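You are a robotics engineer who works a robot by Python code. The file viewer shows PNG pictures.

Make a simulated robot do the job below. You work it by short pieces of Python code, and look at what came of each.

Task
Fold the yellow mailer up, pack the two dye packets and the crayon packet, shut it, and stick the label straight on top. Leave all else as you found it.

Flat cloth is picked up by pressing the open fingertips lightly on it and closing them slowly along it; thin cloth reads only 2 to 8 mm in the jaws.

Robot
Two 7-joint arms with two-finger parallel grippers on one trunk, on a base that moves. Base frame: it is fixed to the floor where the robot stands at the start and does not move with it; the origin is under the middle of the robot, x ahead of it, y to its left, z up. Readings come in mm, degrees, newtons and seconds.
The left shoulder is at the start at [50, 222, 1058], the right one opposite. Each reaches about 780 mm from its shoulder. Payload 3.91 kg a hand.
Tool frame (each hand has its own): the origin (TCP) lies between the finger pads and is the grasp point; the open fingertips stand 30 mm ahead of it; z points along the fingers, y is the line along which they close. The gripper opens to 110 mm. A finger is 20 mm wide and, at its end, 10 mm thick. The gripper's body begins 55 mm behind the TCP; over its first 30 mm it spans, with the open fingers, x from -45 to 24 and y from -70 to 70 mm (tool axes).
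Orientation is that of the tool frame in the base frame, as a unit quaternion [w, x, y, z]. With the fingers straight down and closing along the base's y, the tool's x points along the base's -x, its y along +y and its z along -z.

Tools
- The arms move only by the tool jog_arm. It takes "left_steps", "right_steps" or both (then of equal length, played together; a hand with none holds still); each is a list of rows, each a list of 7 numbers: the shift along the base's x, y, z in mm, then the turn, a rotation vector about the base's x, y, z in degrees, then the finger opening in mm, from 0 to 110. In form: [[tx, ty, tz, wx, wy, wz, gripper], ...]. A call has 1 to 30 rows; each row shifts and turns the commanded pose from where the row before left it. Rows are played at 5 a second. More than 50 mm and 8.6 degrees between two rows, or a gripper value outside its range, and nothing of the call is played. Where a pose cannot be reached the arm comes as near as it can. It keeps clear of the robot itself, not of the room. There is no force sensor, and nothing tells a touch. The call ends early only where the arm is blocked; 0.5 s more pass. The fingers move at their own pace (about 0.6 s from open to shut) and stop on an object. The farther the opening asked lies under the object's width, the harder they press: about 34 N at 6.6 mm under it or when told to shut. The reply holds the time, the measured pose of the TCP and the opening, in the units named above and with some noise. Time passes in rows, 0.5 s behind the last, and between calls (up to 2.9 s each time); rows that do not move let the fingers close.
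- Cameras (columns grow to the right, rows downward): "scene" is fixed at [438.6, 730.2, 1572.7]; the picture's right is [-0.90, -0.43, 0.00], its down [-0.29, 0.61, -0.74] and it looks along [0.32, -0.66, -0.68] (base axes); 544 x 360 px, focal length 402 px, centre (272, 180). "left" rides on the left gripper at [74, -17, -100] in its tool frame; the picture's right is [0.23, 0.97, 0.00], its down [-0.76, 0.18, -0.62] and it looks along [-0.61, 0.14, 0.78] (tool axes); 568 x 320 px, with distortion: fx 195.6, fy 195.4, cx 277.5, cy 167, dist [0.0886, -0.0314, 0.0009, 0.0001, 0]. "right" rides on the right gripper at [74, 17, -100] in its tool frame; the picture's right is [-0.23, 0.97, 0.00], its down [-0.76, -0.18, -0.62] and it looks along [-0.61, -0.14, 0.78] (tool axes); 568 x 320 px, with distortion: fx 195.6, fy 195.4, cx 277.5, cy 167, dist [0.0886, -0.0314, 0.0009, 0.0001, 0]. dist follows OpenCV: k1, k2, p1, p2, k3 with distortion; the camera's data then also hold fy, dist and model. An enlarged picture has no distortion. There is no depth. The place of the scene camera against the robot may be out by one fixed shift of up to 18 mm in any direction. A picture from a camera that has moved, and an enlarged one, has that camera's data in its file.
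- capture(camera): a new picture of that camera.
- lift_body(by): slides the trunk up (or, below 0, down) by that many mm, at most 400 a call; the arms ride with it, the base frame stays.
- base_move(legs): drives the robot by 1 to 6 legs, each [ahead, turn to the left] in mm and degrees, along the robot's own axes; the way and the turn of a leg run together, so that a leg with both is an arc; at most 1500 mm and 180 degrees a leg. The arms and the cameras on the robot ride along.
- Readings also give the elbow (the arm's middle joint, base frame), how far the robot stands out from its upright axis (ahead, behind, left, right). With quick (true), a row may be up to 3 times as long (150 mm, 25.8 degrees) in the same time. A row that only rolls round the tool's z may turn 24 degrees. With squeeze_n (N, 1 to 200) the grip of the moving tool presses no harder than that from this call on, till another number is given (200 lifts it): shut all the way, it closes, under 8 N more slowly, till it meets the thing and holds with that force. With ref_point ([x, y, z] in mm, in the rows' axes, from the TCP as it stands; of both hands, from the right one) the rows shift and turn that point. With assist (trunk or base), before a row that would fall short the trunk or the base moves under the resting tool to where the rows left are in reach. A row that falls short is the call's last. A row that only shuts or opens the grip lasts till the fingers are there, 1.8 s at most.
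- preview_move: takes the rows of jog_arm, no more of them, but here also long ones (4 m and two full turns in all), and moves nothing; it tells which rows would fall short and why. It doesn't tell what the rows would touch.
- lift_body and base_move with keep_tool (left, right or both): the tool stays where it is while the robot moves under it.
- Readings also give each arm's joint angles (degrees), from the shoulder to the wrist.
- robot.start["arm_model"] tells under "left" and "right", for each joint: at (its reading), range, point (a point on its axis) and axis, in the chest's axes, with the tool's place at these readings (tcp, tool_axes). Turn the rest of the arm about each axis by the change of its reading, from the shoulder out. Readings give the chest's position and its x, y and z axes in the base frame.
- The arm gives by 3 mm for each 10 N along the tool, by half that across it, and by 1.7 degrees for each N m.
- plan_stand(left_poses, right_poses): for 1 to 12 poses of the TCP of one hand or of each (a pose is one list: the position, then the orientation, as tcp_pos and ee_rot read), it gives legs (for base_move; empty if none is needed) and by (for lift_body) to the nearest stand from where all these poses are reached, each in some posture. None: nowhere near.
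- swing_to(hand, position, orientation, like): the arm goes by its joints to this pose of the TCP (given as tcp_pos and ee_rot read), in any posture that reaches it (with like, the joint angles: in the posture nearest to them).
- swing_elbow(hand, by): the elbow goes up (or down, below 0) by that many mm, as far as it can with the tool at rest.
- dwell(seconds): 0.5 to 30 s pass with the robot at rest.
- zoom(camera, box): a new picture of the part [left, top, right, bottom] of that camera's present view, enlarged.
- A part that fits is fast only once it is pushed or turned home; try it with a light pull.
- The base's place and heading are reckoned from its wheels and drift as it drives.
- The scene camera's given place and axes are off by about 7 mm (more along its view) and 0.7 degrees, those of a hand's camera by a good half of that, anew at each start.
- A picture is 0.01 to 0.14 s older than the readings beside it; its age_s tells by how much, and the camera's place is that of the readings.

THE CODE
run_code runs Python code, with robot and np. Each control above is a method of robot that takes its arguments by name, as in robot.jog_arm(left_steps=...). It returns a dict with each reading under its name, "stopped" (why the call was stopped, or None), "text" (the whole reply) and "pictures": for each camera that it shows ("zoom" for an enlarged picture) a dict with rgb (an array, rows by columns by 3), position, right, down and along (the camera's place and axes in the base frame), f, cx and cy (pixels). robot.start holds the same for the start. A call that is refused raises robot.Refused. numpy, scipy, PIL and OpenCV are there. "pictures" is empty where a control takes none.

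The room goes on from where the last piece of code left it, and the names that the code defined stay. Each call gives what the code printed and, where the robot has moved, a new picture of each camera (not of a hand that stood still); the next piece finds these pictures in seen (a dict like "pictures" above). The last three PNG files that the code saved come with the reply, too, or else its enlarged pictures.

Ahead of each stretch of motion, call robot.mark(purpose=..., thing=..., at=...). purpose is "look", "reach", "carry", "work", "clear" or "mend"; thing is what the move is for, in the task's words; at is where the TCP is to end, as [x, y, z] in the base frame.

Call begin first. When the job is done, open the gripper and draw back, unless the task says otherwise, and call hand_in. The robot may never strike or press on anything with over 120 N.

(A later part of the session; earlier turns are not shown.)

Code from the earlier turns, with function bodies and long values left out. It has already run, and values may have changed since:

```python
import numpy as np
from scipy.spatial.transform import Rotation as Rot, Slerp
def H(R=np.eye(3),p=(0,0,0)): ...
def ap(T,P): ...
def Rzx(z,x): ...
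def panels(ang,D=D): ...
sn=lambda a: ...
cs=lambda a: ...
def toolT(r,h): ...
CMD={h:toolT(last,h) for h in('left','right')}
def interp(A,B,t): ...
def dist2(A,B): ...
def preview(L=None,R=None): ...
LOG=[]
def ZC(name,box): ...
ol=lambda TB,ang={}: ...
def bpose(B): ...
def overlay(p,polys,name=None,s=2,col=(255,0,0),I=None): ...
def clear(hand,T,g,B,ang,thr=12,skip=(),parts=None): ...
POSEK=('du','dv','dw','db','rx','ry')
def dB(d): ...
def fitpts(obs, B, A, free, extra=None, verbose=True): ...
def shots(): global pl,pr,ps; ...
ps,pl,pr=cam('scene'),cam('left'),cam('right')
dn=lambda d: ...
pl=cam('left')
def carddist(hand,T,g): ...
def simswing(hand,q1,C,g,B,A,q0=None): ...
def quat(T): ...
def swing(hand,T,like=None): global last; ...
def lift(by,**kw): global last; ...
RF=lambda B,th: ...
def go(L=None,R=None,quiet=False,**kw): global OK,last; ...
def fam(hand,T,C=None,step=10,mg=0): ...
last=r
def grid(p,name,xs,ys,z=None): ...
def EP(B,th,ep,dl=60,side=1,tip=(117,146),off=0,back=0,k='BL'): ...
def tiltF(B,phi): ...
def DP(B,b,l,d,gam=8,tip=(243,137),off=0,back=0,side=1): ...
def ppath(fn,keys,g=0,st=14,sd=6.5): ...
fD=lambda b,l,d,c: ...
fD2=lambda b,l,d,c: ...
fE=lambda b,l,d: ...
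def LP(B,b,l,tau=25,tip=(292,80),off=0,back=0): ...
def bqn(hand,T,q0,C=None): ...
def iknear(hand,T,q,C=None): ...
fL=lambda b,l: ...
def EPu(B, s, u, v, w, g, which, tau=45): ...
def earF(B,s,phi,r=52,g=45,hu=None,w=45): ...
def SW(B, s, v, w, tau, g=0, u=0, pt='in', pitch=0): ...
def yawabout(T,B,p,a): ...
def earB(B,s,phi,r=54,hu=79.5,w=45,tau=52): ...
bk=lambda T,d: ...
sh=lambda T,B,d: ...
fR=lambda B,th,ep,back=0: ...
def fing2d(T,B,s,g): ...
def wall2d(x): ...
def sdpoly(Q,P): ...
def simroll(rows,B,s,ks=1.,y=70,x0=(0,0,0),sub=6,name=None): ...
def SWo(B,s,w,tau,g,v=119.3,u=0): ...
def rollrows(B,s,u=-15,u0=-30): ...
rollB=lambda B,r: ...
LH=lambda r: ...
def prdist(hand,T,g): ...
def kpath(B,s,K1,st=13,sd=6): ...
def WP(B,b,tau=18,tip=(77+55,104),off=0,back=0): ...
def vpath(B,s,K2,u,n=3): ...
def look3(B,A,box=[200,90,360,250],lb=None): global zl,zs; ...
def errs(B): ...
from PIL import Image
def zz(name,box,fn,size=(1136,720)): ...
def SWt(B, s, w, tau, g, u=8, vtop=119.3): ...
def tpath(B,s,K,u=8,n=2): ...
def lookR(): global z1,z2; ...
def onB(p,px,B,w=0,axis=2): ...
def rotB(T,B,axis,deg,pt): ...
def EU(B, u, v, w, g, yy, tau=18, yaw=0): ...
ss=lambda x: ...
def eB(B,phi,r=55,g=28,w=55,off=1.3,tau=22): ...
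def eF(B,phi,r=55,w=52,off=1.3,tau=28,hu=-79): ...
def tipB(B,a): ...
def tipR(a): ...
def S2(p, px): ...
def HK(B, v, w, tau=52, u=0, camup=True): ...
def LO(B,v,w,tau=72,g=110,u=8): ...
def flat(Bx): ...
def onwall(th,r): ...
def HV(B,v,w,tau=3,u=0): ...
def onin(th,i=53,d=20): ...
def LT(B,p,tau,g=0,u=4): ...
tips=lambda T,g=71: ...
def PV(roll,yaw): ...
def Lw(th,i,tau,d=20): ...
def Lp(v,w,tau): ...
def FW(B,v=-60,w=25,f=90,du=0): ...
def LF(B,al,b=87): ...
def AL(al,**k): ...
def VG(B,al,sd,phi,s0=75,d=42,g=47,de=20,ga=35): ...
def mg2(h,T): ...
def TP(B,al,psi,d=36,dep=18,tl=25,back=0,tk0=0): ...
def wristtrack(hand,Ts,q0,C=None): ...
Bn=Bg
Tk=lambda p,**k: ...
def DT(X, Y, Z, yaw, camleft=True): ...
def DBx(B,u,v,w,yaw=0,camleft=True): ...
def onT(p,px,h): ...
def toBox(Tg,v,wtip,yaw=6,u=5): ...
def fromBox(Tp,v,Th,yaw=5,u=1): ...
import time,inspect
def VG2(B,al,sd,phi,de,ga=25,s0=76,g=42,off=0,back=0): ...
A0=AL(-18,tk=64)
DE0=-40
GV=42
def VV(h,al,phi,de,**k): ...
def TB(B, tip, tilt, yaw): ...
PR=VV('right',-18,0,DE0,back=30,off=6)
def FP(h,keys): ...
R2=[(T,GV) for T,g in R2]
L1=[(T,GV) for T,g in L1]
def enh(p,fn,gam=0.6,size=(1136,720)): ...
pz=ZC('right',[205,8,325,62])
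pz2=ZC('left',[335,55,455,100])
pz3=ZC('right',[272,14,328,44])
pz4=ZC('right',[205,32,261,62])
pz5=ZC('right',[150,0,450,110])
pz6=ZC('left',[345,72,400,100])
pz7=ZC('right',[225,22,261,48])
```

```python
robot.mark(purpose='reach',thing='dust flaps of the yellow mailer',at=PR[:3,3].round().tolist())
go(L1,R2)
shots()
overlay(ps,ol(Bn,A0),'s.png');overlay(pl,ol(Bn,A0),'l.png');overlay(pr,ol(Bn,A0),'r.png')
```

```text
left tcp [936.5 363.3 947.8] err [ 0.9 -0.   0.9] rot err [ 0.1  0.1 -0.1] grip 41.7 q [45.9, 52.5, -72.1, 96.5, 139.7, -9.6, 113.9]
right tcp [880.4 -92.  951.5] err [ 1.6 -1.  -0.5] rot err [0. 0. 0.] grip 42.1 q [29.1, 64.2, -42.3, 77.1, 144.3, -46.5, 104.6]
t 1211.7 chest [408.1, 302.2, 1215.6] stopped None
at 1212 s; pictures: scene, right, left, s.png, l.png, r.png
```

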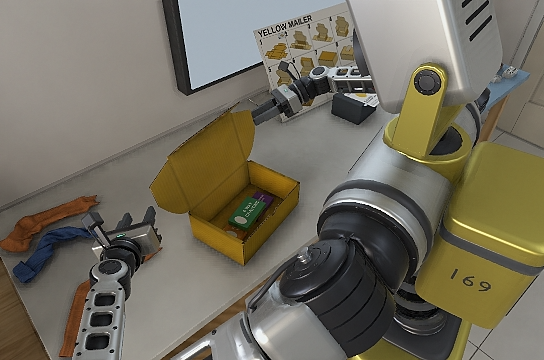

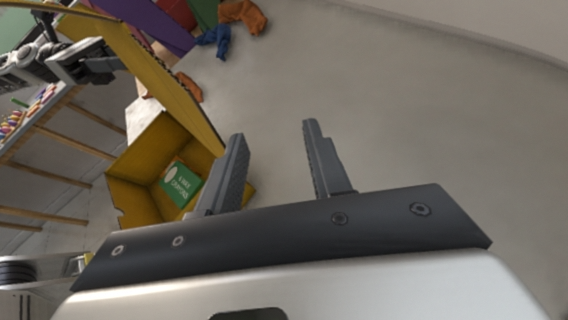

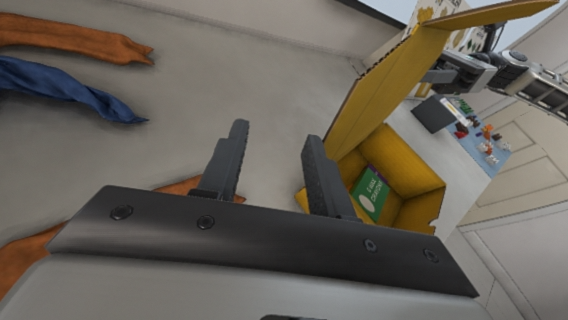

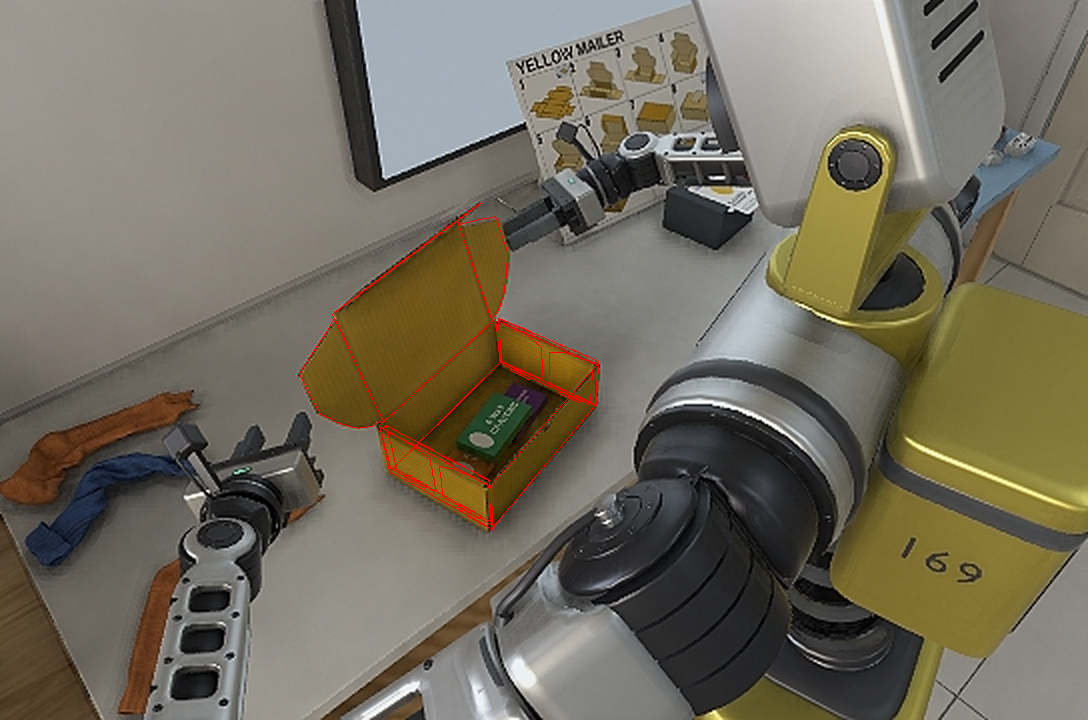

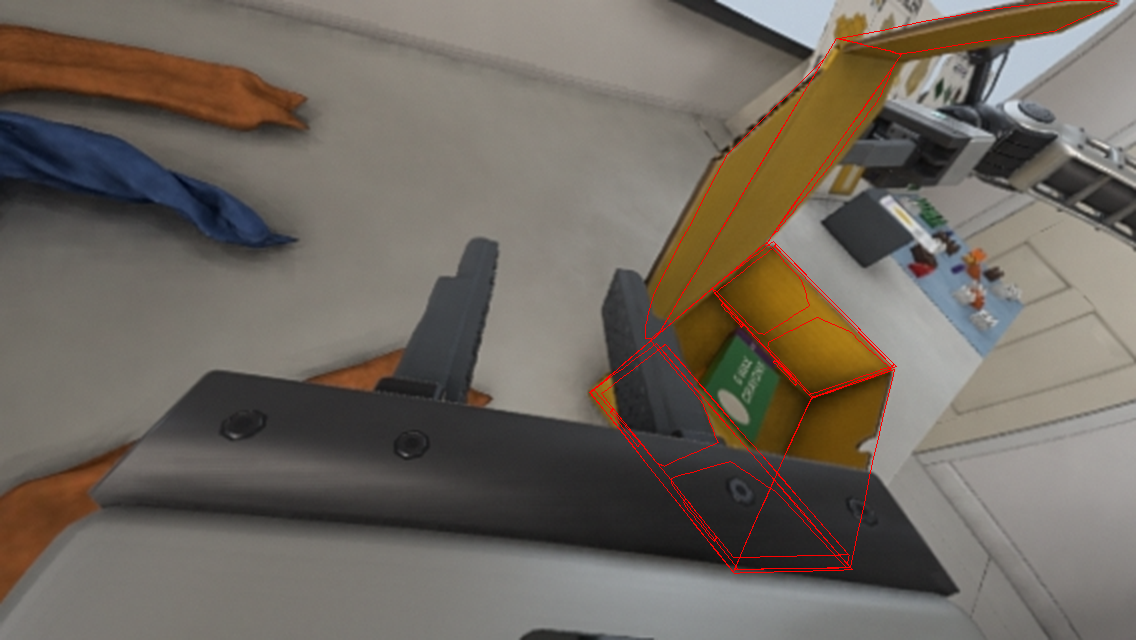

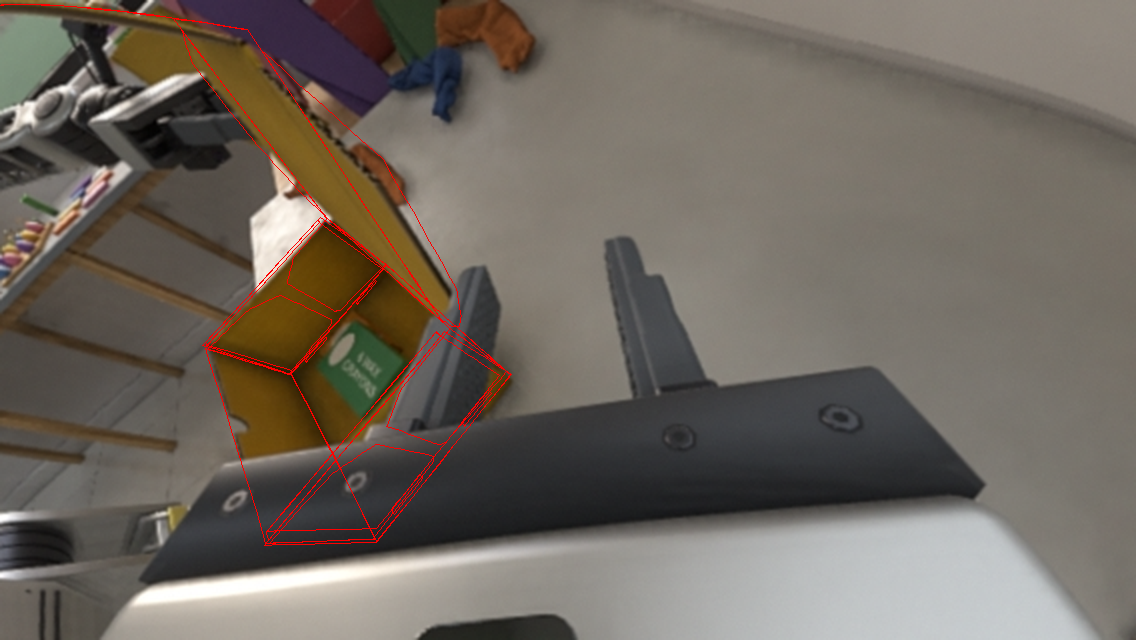

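```python
def both(keys,st=12,sd=7.5):
    L,R=[],[]
    for a,b in zip(keys[:-1],keys[1:]):
        a=np.array(a,float);b=np.array(b,float)
        n=max(len(ppath(lambda *k:VV(h,*k[:3],off=k[3],back=k[4]),[a,b],GV,st=st,sd=sd)) for h in('left','right'))
        for i in range(1,n+1):
            k=a+(b-a)*i/n
            L.append((VV('left',*k[:3],off=k[3],back=k[4]),GV)); R.append((VV('right',*k[:3],off=k[3],back=k[4]),GV))
    return L,R
L,R=both([(-18,0,DE0,6,30),(-18,0,DE0,3,0)],st=16)
L2,R2_=both([(-18,0,DE0,3,0),(-14,15,DE0,0,0),(-11,38,DE0,0,0)],st=9)
robot.mark(purpose='work',thing='dust flaps of the yellow mailer',at=R2_[-1][0][:3,3].round().tolist())
go(L+L2,R+R2_)
shots(); A1=AL(-11,tk=64,dL=38,dR=38)
overlay(ps,ol(Bn,A1),'s.png');overlay(pl,ol(Bn,A1),'l.png');overlay(pr,ol(Bn,A1),'r.png')
```

```text
left tcp [893.9 328.8 953.4] err [-0.7  1.   0.8] rot err [0.1 0.3 0.1] grip 42.1 q [40.0, 51.5, -71.2, 106.1, 134.6, 1.5, 109.7]
right tcp [846.2 -47.2 954.2] err [-0.6 -0.9 -1.1] rot err [-0.1  0.1 -0.1] grip 42.2 q [8.3, 64.5, -25.2, 93.2, 142.2, -36.4, 99.6]
t 1213.9 chest [408.2, 302.1, 1215.7] stopped None
at 1214 s; pictures: scene, right, left, s.png, l.png, r.png
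```

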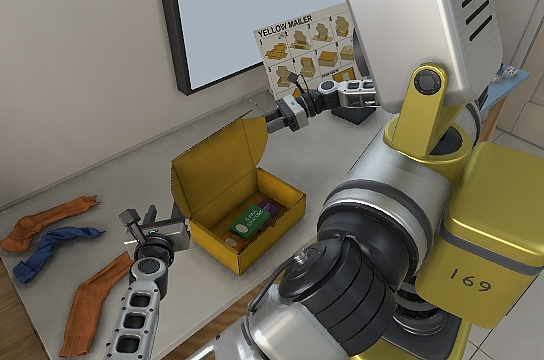

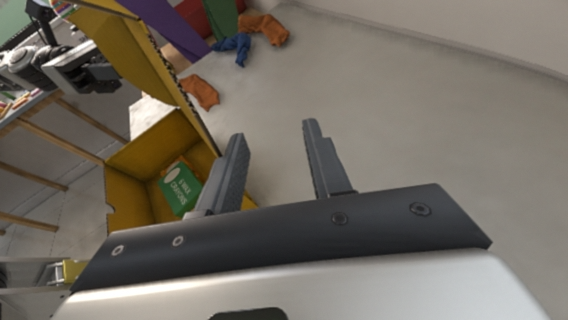

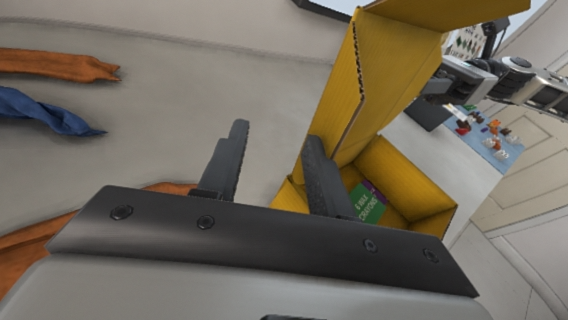

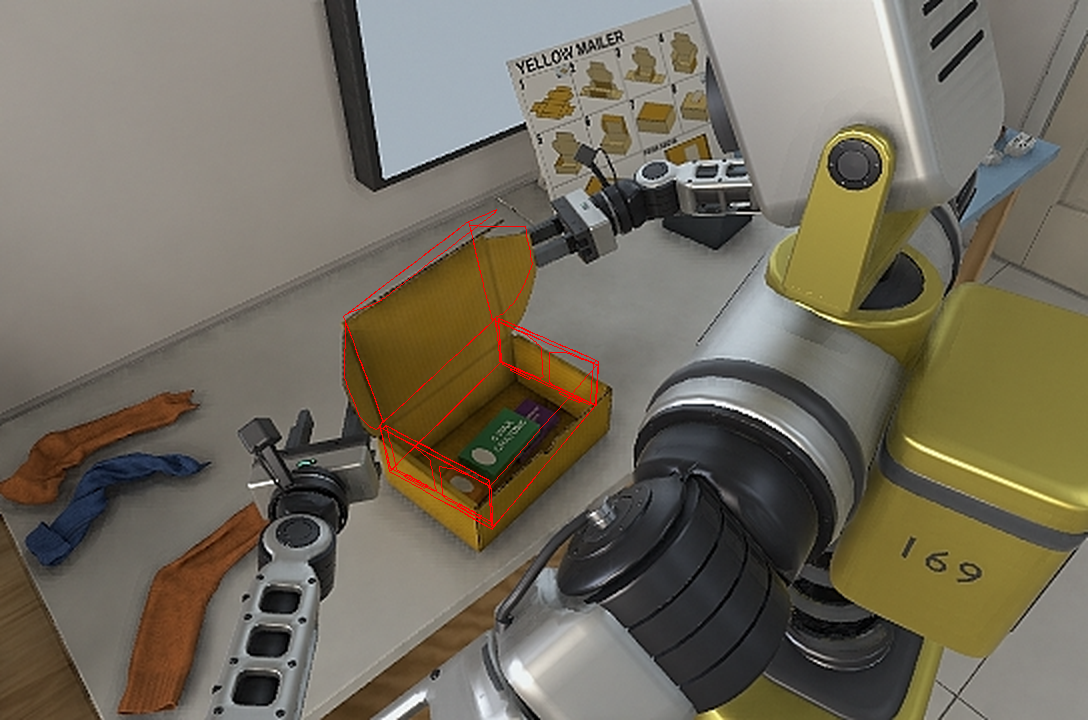

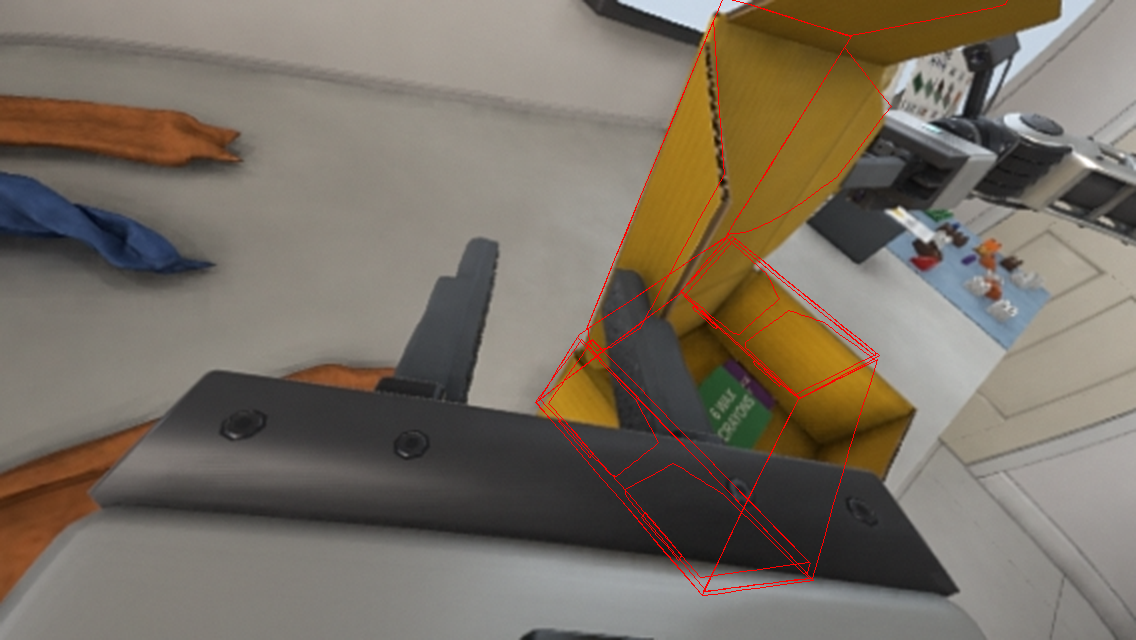

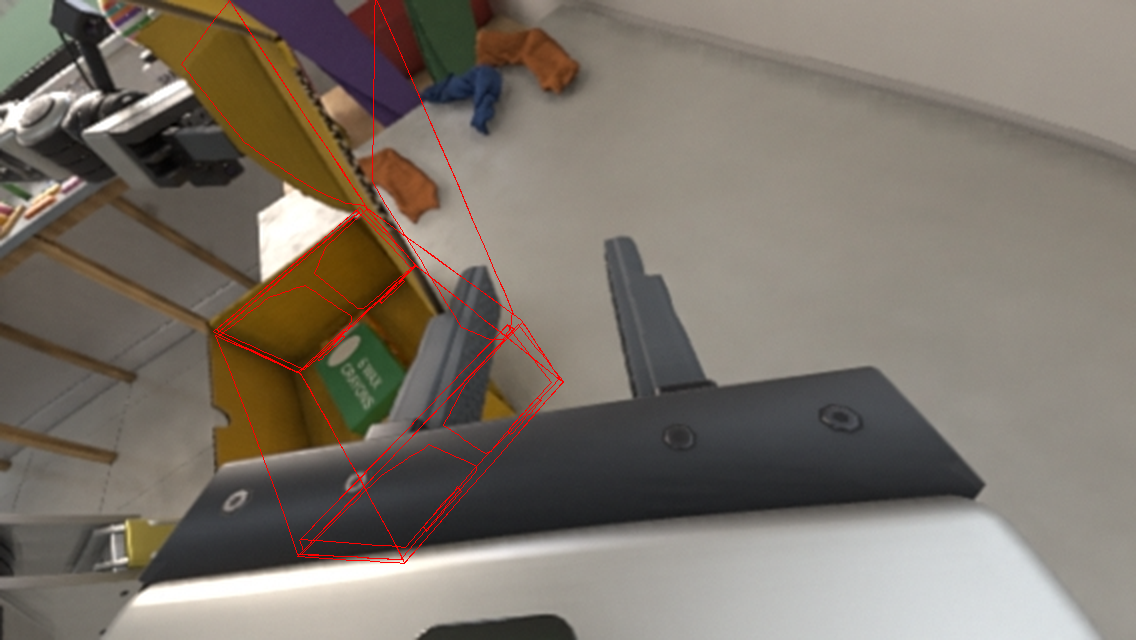

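```python
shots(); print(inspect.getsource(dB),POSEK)
```

```text
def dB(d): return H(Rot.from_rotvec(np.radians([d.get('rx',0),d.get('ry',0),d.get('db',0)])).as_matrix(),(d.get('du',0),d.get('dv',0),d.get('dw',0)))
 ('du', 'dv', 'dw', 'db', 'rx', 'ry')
at 1214 s; pictures: s.png, l.png, r.png
```

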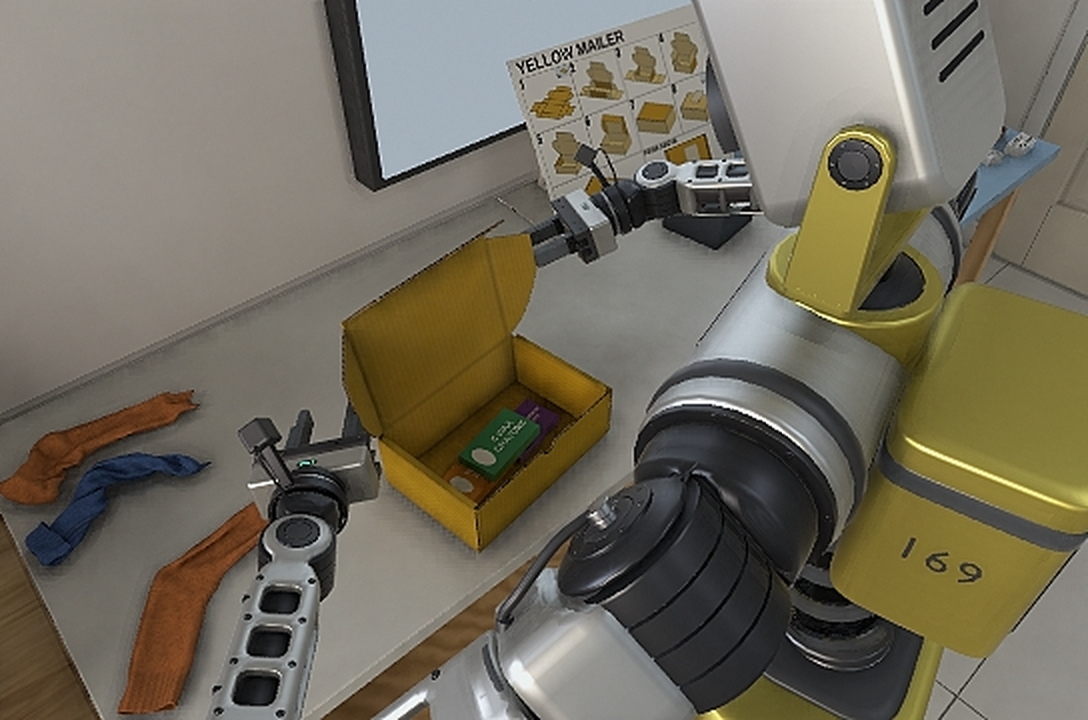

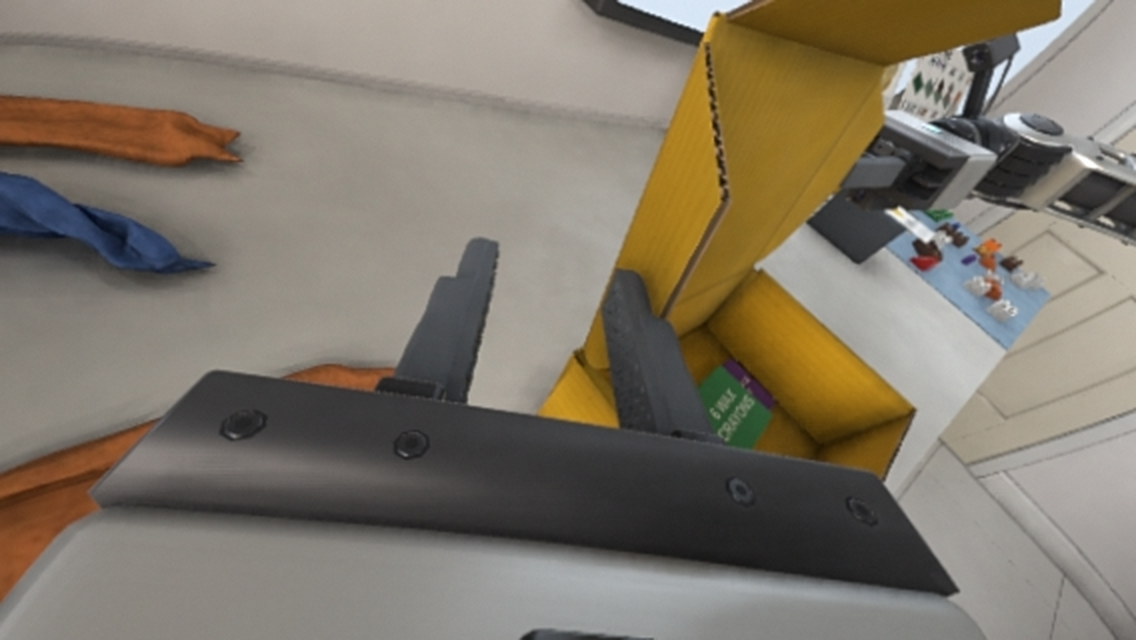

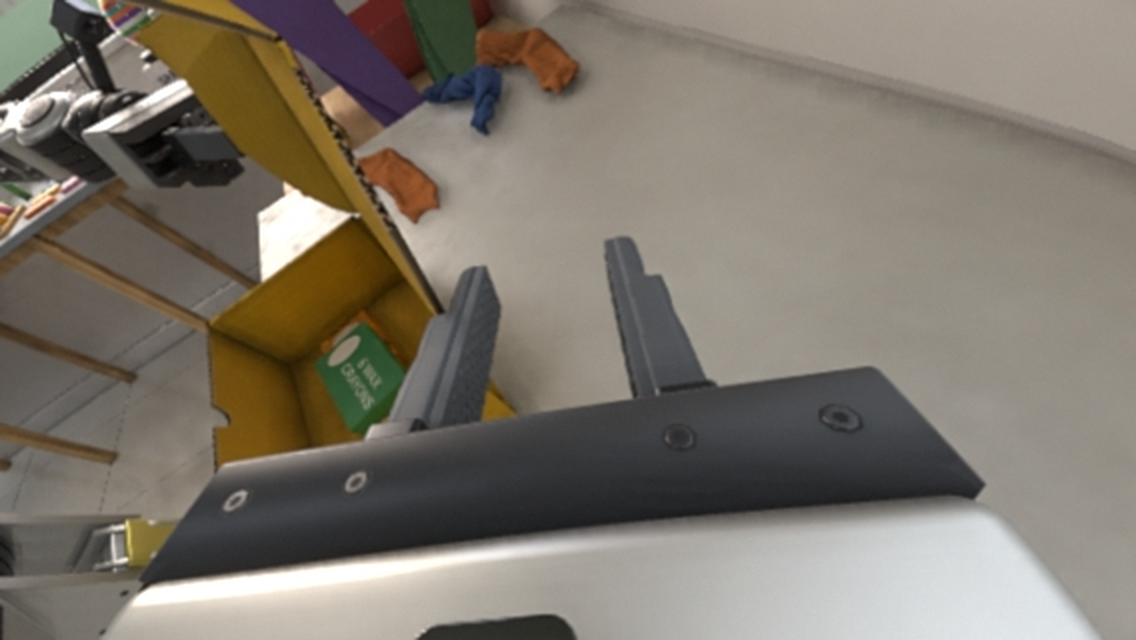

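```python
obs=[(pl,(915,411),'oR',(-77.5,-197)),(pl,(760,268),'oR',(77.5,-197)),(pl,(820,443),'base',(-75,-110)),(pl,(707,323),'base',(75,-110)),
(pl,(718,14),'lid',(305,108.5)),(pl,(884,66),'lid',(305,-108.5)),(pl,(726,198),'dL',(275.5,177)),(pl,(582,351),'oL',(77.5,197)),
(pr,(210,322),'oL',(-77.5,197)),(pr,(292,363),'base',(-75,110)),(pr,(281,38),'lid',(305,-108.5)),(pr,(358,170),'dR',(275.5,-177)),(pr,(355,214),'oL',(77.5,197)),
(ps,(611,389),'oR',(-77.5,-197)),(ps,(479,551),'base',(-77,117.5)),(ps,(344,324),'lid',(305,108.5)),(ps,(528,235),'dR',(275.5,-177))]
A2,B2=fitpts(obs,Bn,A1,['du','dv','db','lid','dL','dR'])
print(bpose(B2),A2['lid']+A2['B']-90)
A3,B3=fitpts(obs,Bn,A1,['du','dv','db','dw','rx','ry','lid','dL','dR'])
overlay(ps,ol(B2,A2),'s.png');overlay(pl,ol(B2,A2),'l.png');overlay(pr,ol(B2,A2),'r.png')
```

```text
{'du': -21.6, 'dv': 22.9, 'db': -6.6, 'lid': -10.3, 'dL': 43.9, 'dR': 11.6} res [-2. -2. -3. -1. -3.  4. -9.  1.  2. -4.  1. -1.  1. -9. -3. 10. -9.  1. -4.  2. -1. -1.  1. 61. -7. -3. -2. -1.  2.  0. -2.  0.  4. -1.]
[655.2 456.6   8.4 803.6] -13.299999999999997
{'du': -20.8, 'dv': 19.5, 'db': -7.3, 'dw': -1.0, 'rx': -0.8, 'ry': -0.0, 'lid': -10.3, 'dL': 47.0, 'dR': 10.2} res [-1. -3. -1. -2. -1.  3. -6. -1. -6.  2.  3. -2.  0. -2. -4.  7. -3.  1.  1.  3. -3. -2.  1. 60. -2. -1. -1. -1.  2. -1. -2.  0.  5. -3.]
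at 1214 s; pictures: s.png, l.png, r.png
```

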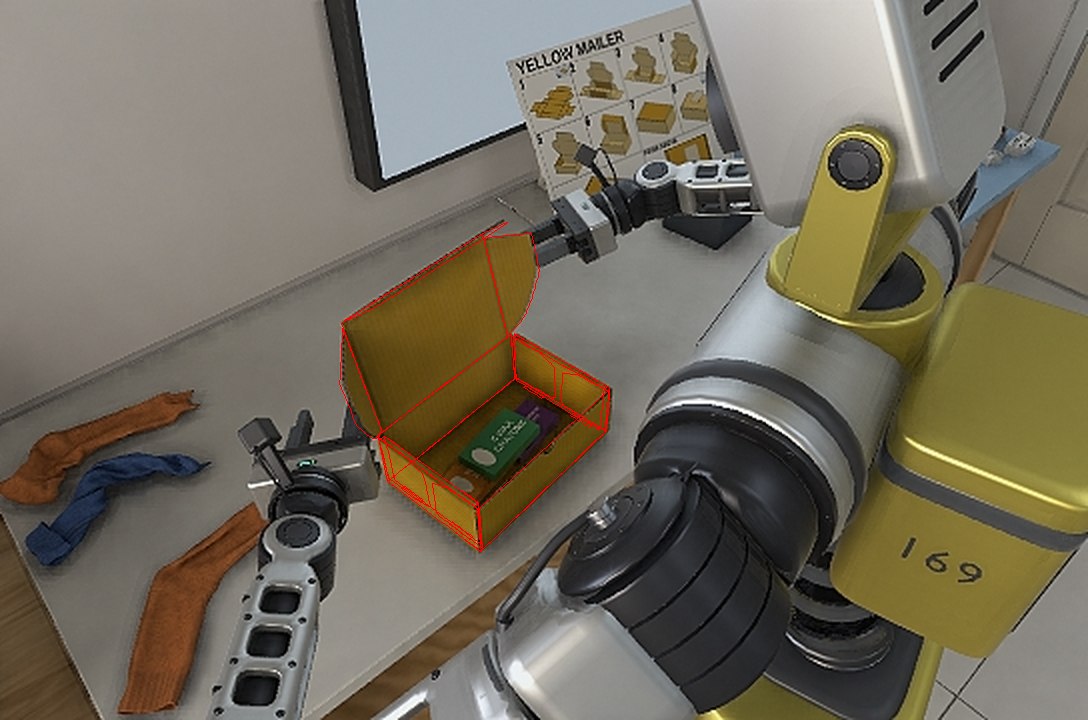

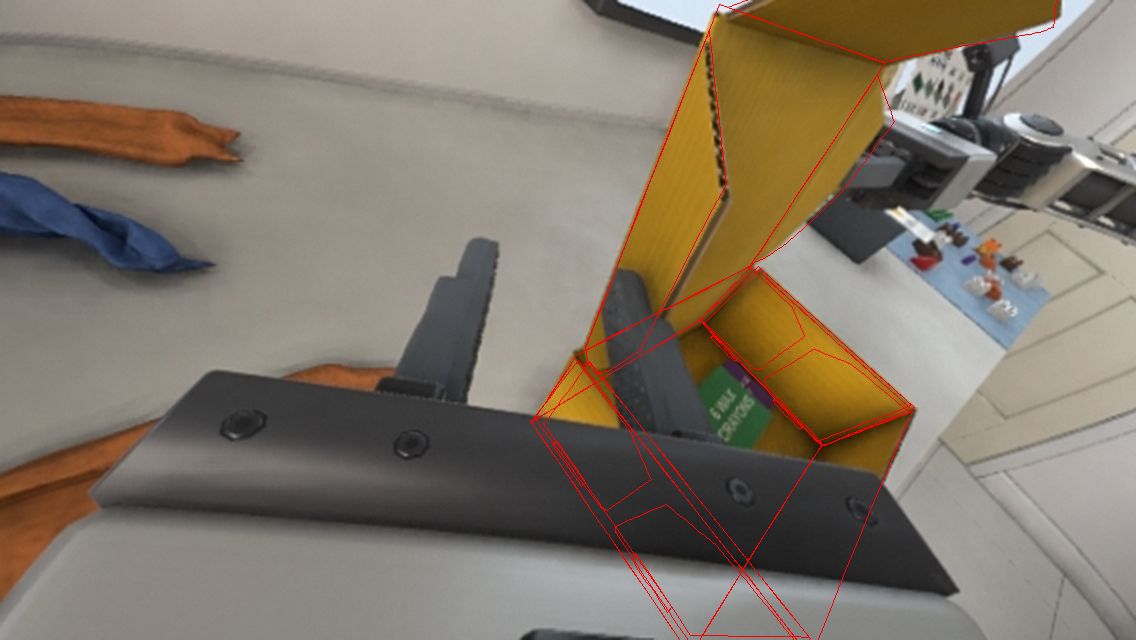

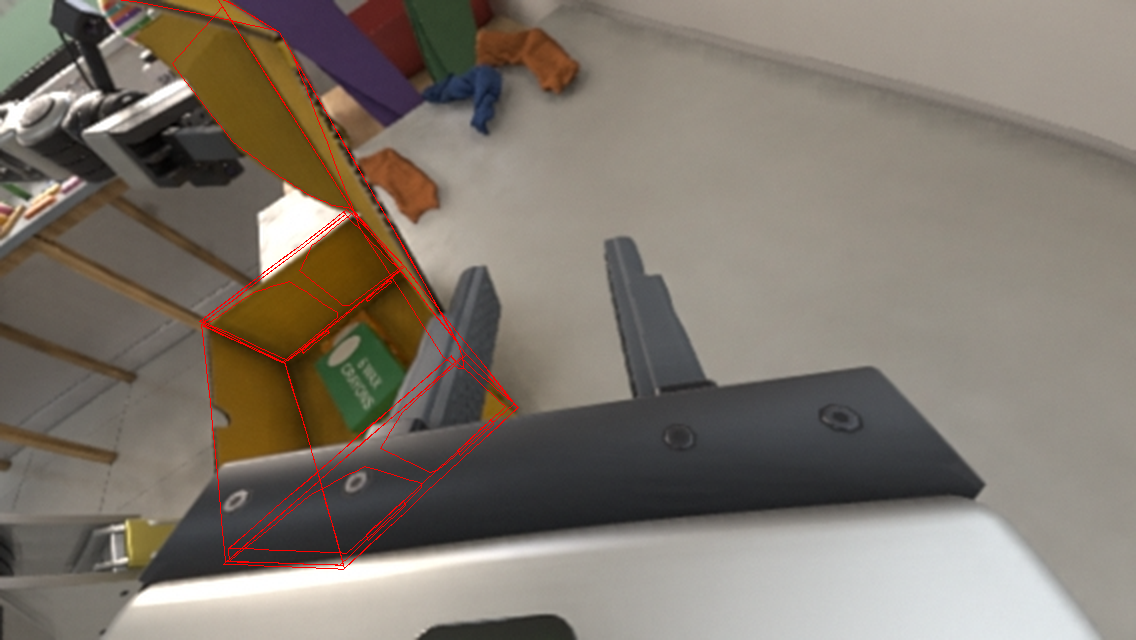

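```python
obsL=[o for o in obs if o[0] is pl]; obsR=[o for o in obs if o[0] is pr and o[2]!='dR']+[(pr,(322,108),'dR',(275.5,-177))]
AL2,BL2=fitpts(obsL,Bn,A2,['du','dv','db','lid','dL']); AR2,BR2=fitpts(obsR,Bn,A2,['du','dv','db','lid','dR'])
def inlid(h,B,A):
    F=B@panels(A)['lid'][0]; M=np.linalg.inv(F)@toolT(last,h); g=last[h+'_gripper_width']; s=1 if h=='left' else -1
    o=[ap(M,(10,s*(g/2+10),30)),ap(M,(10,s*(g/2+10),3)),ap(M,(10,-s*(g/2),30))]
    return [(np.array([p[0]-155.5,abs(p[1])-108.5,p[2]])).round(1) for p in o]
for B_,A_ in((B2,A2),(B3,A3),(BL2,AL2),(BR2,AR2)):
    print('L',inlid('left',B_,A_),'edge',round(68.5*cs(A_['dL'])),round(68.5*sn(A_['dL'])),'| R',inlid('right',B_,A_),'edge',round(68.5*cs(A_['dR'])),round(68.5*sn(A_['dR'])))
zz('right',[170,110,290,190],'z.png'); zz('left',[280,110,400,190],'z2.png')
```

```text
{'du': -23.6, 'dv': 22.4, 'db': -6.3, 'lid': -10.9, 'dL': 42.5} res [-0. -1. -2.  0. -1.  5. -8.  2.  4. -1.  0. -0.  1. -6. -0. 14.]
{'du': -3.2, 'dv': 33.6, 'db': 0.9, 'lid': -2.4, 'dR': 30.5} res [ -7.  -2.  -2.  -1.   0. -39. -13. -12.   1.  73.]
L [array([77.1, 24. , 23. ]), array([78.3, 42.6, 42.6]), array([ 77.6,  61.9, -12.8])] edge 49 47 | R [array([ 83. ,  48.5, -10.5]), array([87.6, 70.5,  4.5]), array([ 85.5,  77.4, -53.9])] edge 67 14
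L [array([79.3, 26. , 26.1]), array([80.7, 44.2, 46. ]), array([80.1, 64.4, -9.1])] edge 47 50 | R [array([ 81.9,  46.1, -11.5]), array([86.3, 68.4,  3.1]), array([ 84. ,  74.3, -55.4])] edge 67 12
L [array([77.6, 24.3, 21.2]), array([78.6, 42.9, 40.7]), array([ 78.4,  61.9, -14.8])] edge 51 46 | R [array([ 83.3,  48.5, -10.5]), array([87.7, 70.4,  4.6]), array([ 86.2,  77.6, -53.7])] edge 67 14
L [array([79.4,  2.5, 14. ]), array([83.5, 23.3, 30.7]), array([ 75.4,  35.5, -26.1])] edge 49 47 | R [array([77. , 72. , 18.2]), array([83.3, 92. , 35.1]), array([ 73.1, 106.2, -21.1])] edge 59 35
at 1214 s; pictures: z.png, z2.png
```

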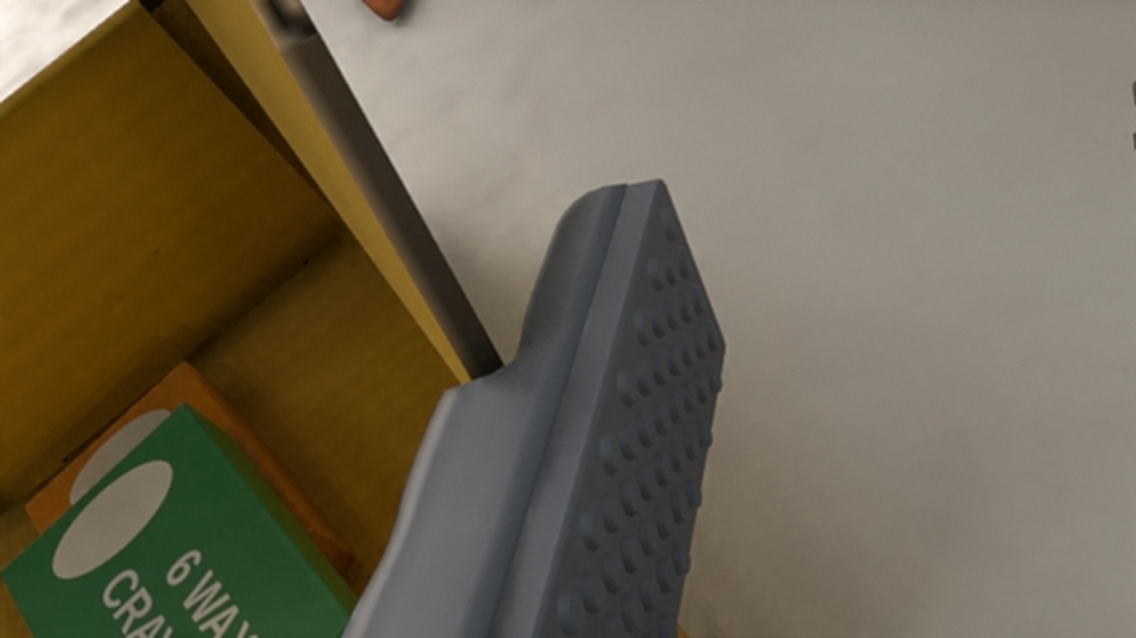

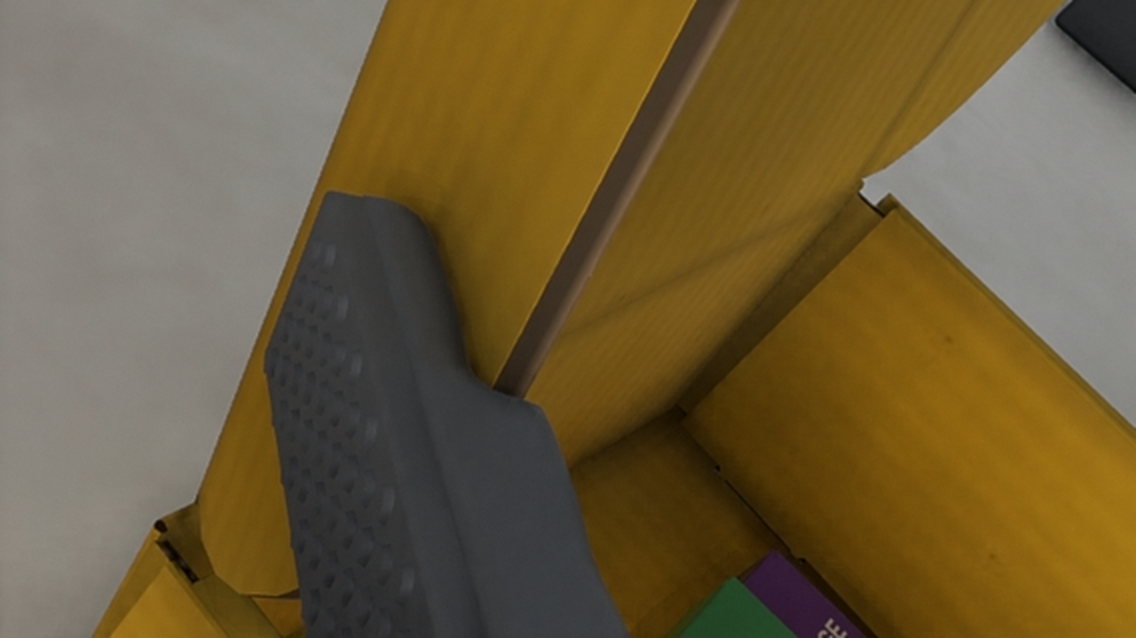

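```python
def sock(h): 
    s=1 if h=='left' else -1; return ap(toolT(last,h),(10,s*(last[h+'_gripper_width']/2+12),2))
def ex(B,a):
    P=panels(a); o=[]
    for h,n,s in(('left','dL',1),('right','dR',-1)):
        q=ap(np.linalg.inv(B@P[n][0]),sock(h)); o+=[(abs(q[1])-177)*3,q[2]*3]
    return np.array(o)
ob2=[o for o in obs if not(o[0] is pr and o[2]=='dR')]
Ac,Bc=fitpts(ob2,Bn,A2,['du','dv','db','lid','dL','dR'],extra=ex); alc=Ac['lid']+Ac['B']-90; print(alc,bpose(Bc))
print(inlid('left',Bc,Ac),inlid('right',Bc,Ac))
def VG3(B,al,sd,phi,de,ga,s0=78,g=42,d=41,off=0,back=0):
    f=np.array([-sn(ga),-sd*cs(ga)*cs(de),cs(ga)*sn(de)]); c=np.array([0,sd*sn(de),cs(de)]); x=np.cross(c,f); x*=np.sign(x[0])
    n=np.array([0,sd*sn(phi),-cs(phi)]); t=np.array([0,sd*cs(phi),sn(phi)]); O=np.array([155.5+s0,sd*108.5,0])+1.3*n
    if phi<-de: P=O+68.5*t+(68.5-d)*np.array([0,-sd*cs(de),sn(de)])
    else: P=O+d*t+n*10*max(0,-cs(phi+de))
    return LF(B,al)@H(Rzx(f,x),P-c*(g/2+10+off)-x*10-f*(30+back))
def blend(h,fn,keys,st=10,sd=7.5,n=None,nb=None):
    """fn(*key)->(T,g); start offset from the commanded pose fades out"""
    keys=np.array(keys,float); seg=[]
    for a,b in zip(keys[:-1],keys[1:]):
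        Ts=[fn(*(a+(b-a)*s))[0] for s in np.linspace(0,1,7)]; dd=[dist2(p,q) for p,q in zip(Ts[:-1],Ts[1:])]
        seg.append(max(sum(x[0] for x in dd)/st,sum(x[1] for x in dd)/sd))
    cum=np.r_[0,np.cumsum(seg)]; n=n or int(np.ceil(cum[-1])); nb=nb or n
    E=np.linalg.inv(fn(*keys[0])[0])@CMD[h]; out=[]
    print(h,'start offset',E[:3,3].round(1),np.degrees(Rot.from_matrix(E[:3,:3]).as_rotvec()).round(1),'rows',n)
    for i in range(1,n+1):
        k=[np.interp(cum[-1]*i/n,cum,keys[:,j]) for j in range(keys.shape[1])]; T,g=fn(*k)
        out.append((T@interp(E,np.eye(4),min(1,i/nb)),g))
    return out
fL=lambda al,phi,de,g,d:(VG3(Bc,al,1,phi,de,5,g=g,d=d),g)
LA=blend('left',fL,[(alc,Ac['dL'],-46,42,38),(alc,70,-28,42,38),(alc,94,-10,28,40)])
print([round(g) for T,g in LA]); preview(LA)
for T,g in LA: print(clear('left',T,g,Bc,dict(Ac,dL=94),10),end=' ')
```

```text
{'du': -20.7, 'dv': 20.4, 'db': -7.5, 'lid': -10.4, 'dL': 45.8, 'dR': 4.5} res [ -1.  -2.  -1.  -1.  -2.   4.  -7.   0.   1.  -7.   3.  -0.   5. -18.  -2.   4.  -6.  -1.  -2.   1.   1.   2.  -3.  -4.  -1.  -1.   1.  -2.  -1.
  -3.   3.  -3.  -7.   4.  -6.   0.]
-13.400000000000006 [656.7 454.4   7.5 803.6]
[array([76.3, 27.6, 26.4]), array([77.4, 45.8, 46.3]), array([76.7, 66. , -8.8])] [array([ 83.3,  44.3, -11.5]), array([88. , 66.6,  3. ]), array([ 85.9,  72.5, -55.4])]
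left start offset [-3.4  0.5  1.1] [1.4 2.8 0.5] rows 5
[42, 42, 39, 34, 28]
preview 5 rows: every row is in reach
[] [] [] [('f+', 'dL', 8)] [('f+', 'dL', 1), ('f-', 'lid', 6), ('f-', 'dL', 5)]
at 1214 s; pictures: scene
```

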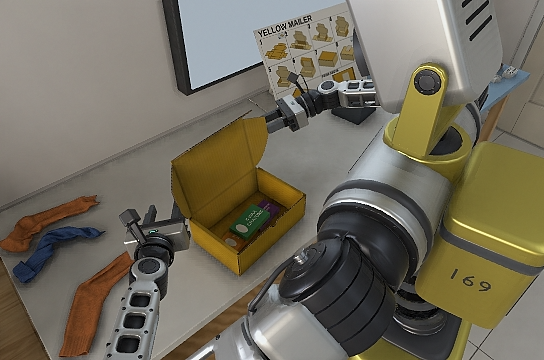

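```python
LA=blend('left',fL,[(alc,Ac['dL'],-46,42,38),(alc,70,-28,42,38),(alc,94,-10,28,40)],n=7,nb=5)
print([round(g,1) for T,g in LA])
robot.mark(purpose='work',thing='left dust flap of the yellow mailer',at=LA[-1][0][:3,3].round().tolist())
go(LA)
shots(); Ad=dict(Ac,dL=94)
overlay(ps,ol(Bc,Ad),'s.png');overlay(pl,ol(Bc,Ad),'l.png');overlay(pr,ol(Bc,Ad),'r.png')
```

```text
left start offset [-3.4  0.5  1.1] [1.4 2.8 0.5] rows 7
[np.float64(42.0), np.float64(42.0), np.float64(42.0), np.float64(40.0), np.float64(36.0), np.float64(32.0), np.float64(28.0)]
left tcp [888.9 291.5 954.9] err [-1.6  1.2  0.1] rot err [ 0.  -0.2 -0.3] grip 27.7 q [42.5, 34.0, -58.1, 75.1, 140.3, -56.2, 97.4]
right tcp [846.2 -45.8 955. ] err [-0.6  0.5 -0.3] rot err [-0.2 -0.1 -0. ] grip 42.2 q [8.3, 64.5, -25.3, 93.4, 142.2, -36.2, 99.6]
t 1215.9 chest [408.1, 302.3, 1215.7] stopped None
at 1216 s; pictures: scene, left, s.png, l.png, r.png
```

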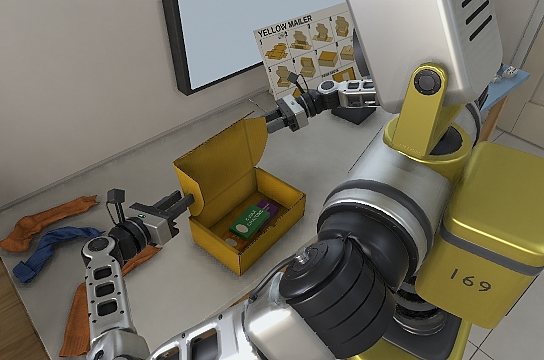

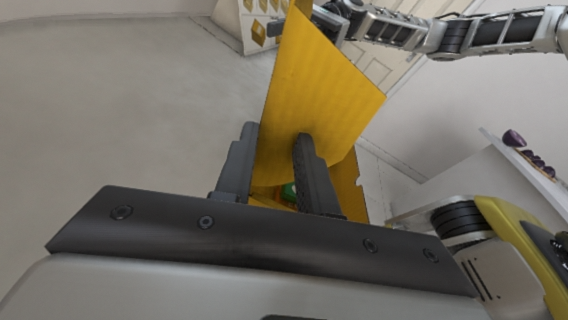

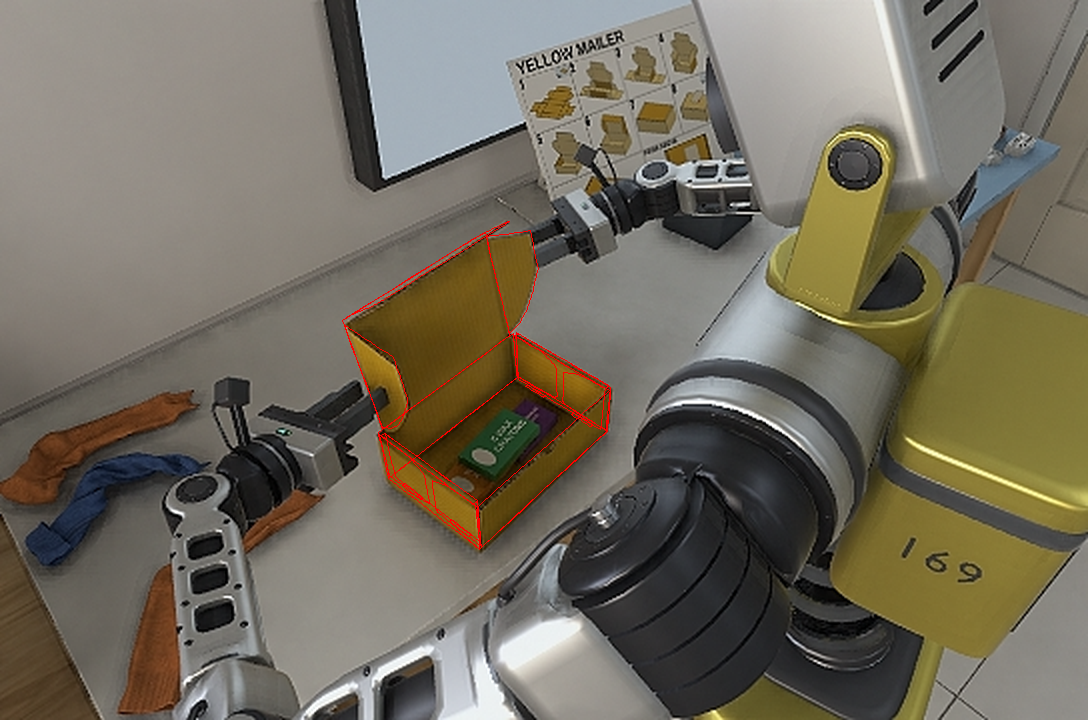

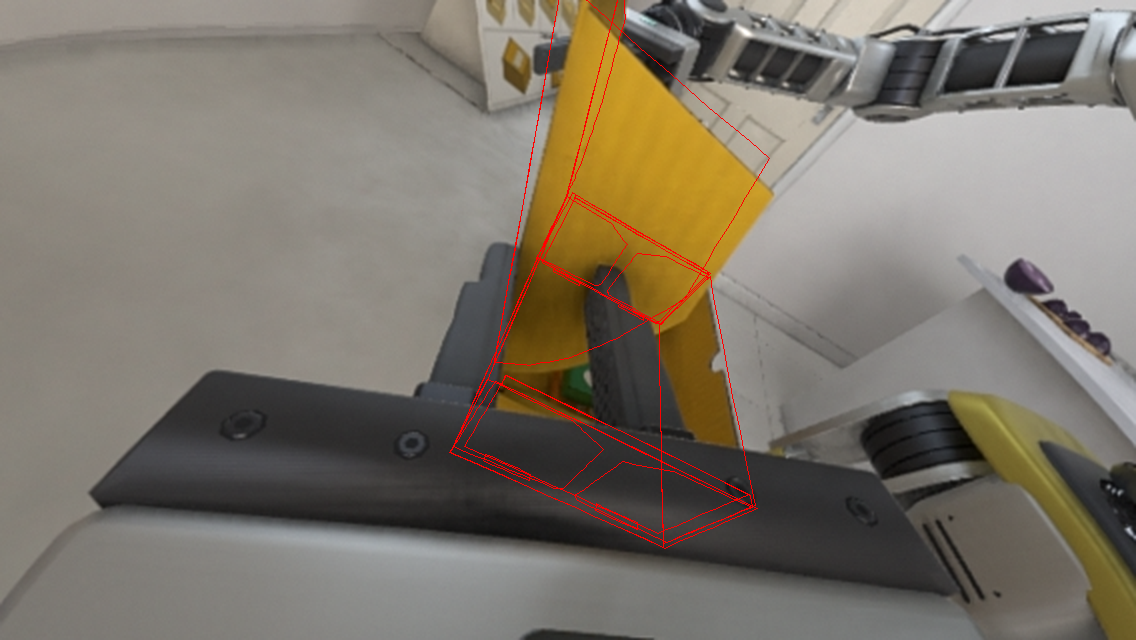

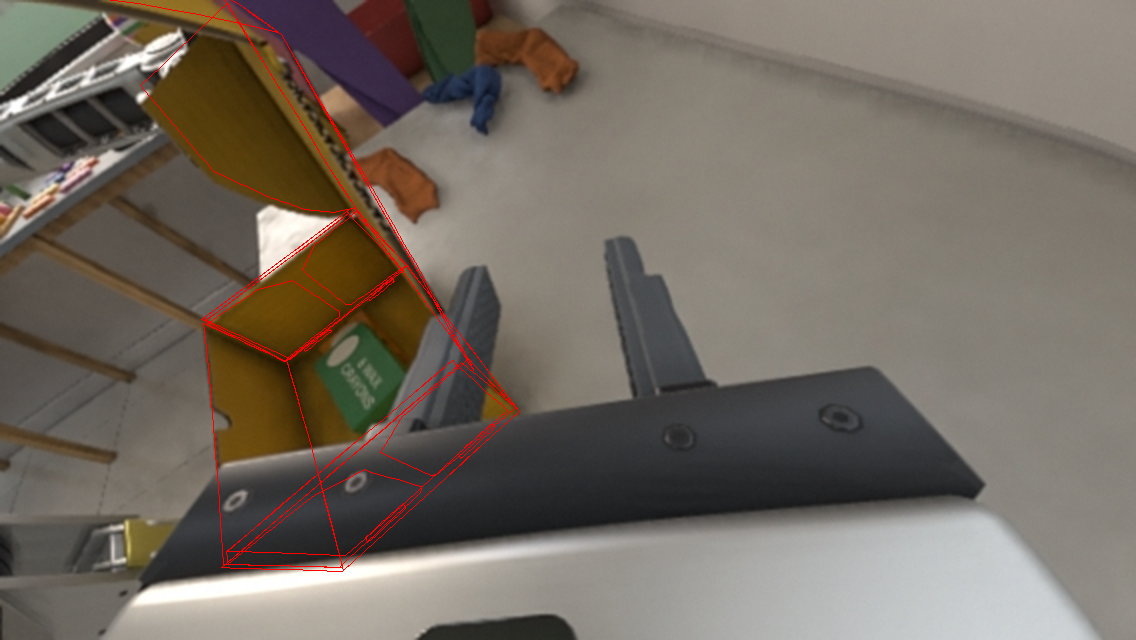

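```python
shots(); pzl=zz('left',[215,90,335,190],'z.png'); overlay(pzl,ol(Bc,Ad),'z3.png')
```

```text
at 1216 s; pictures: r.png, z.png, z3.png
```

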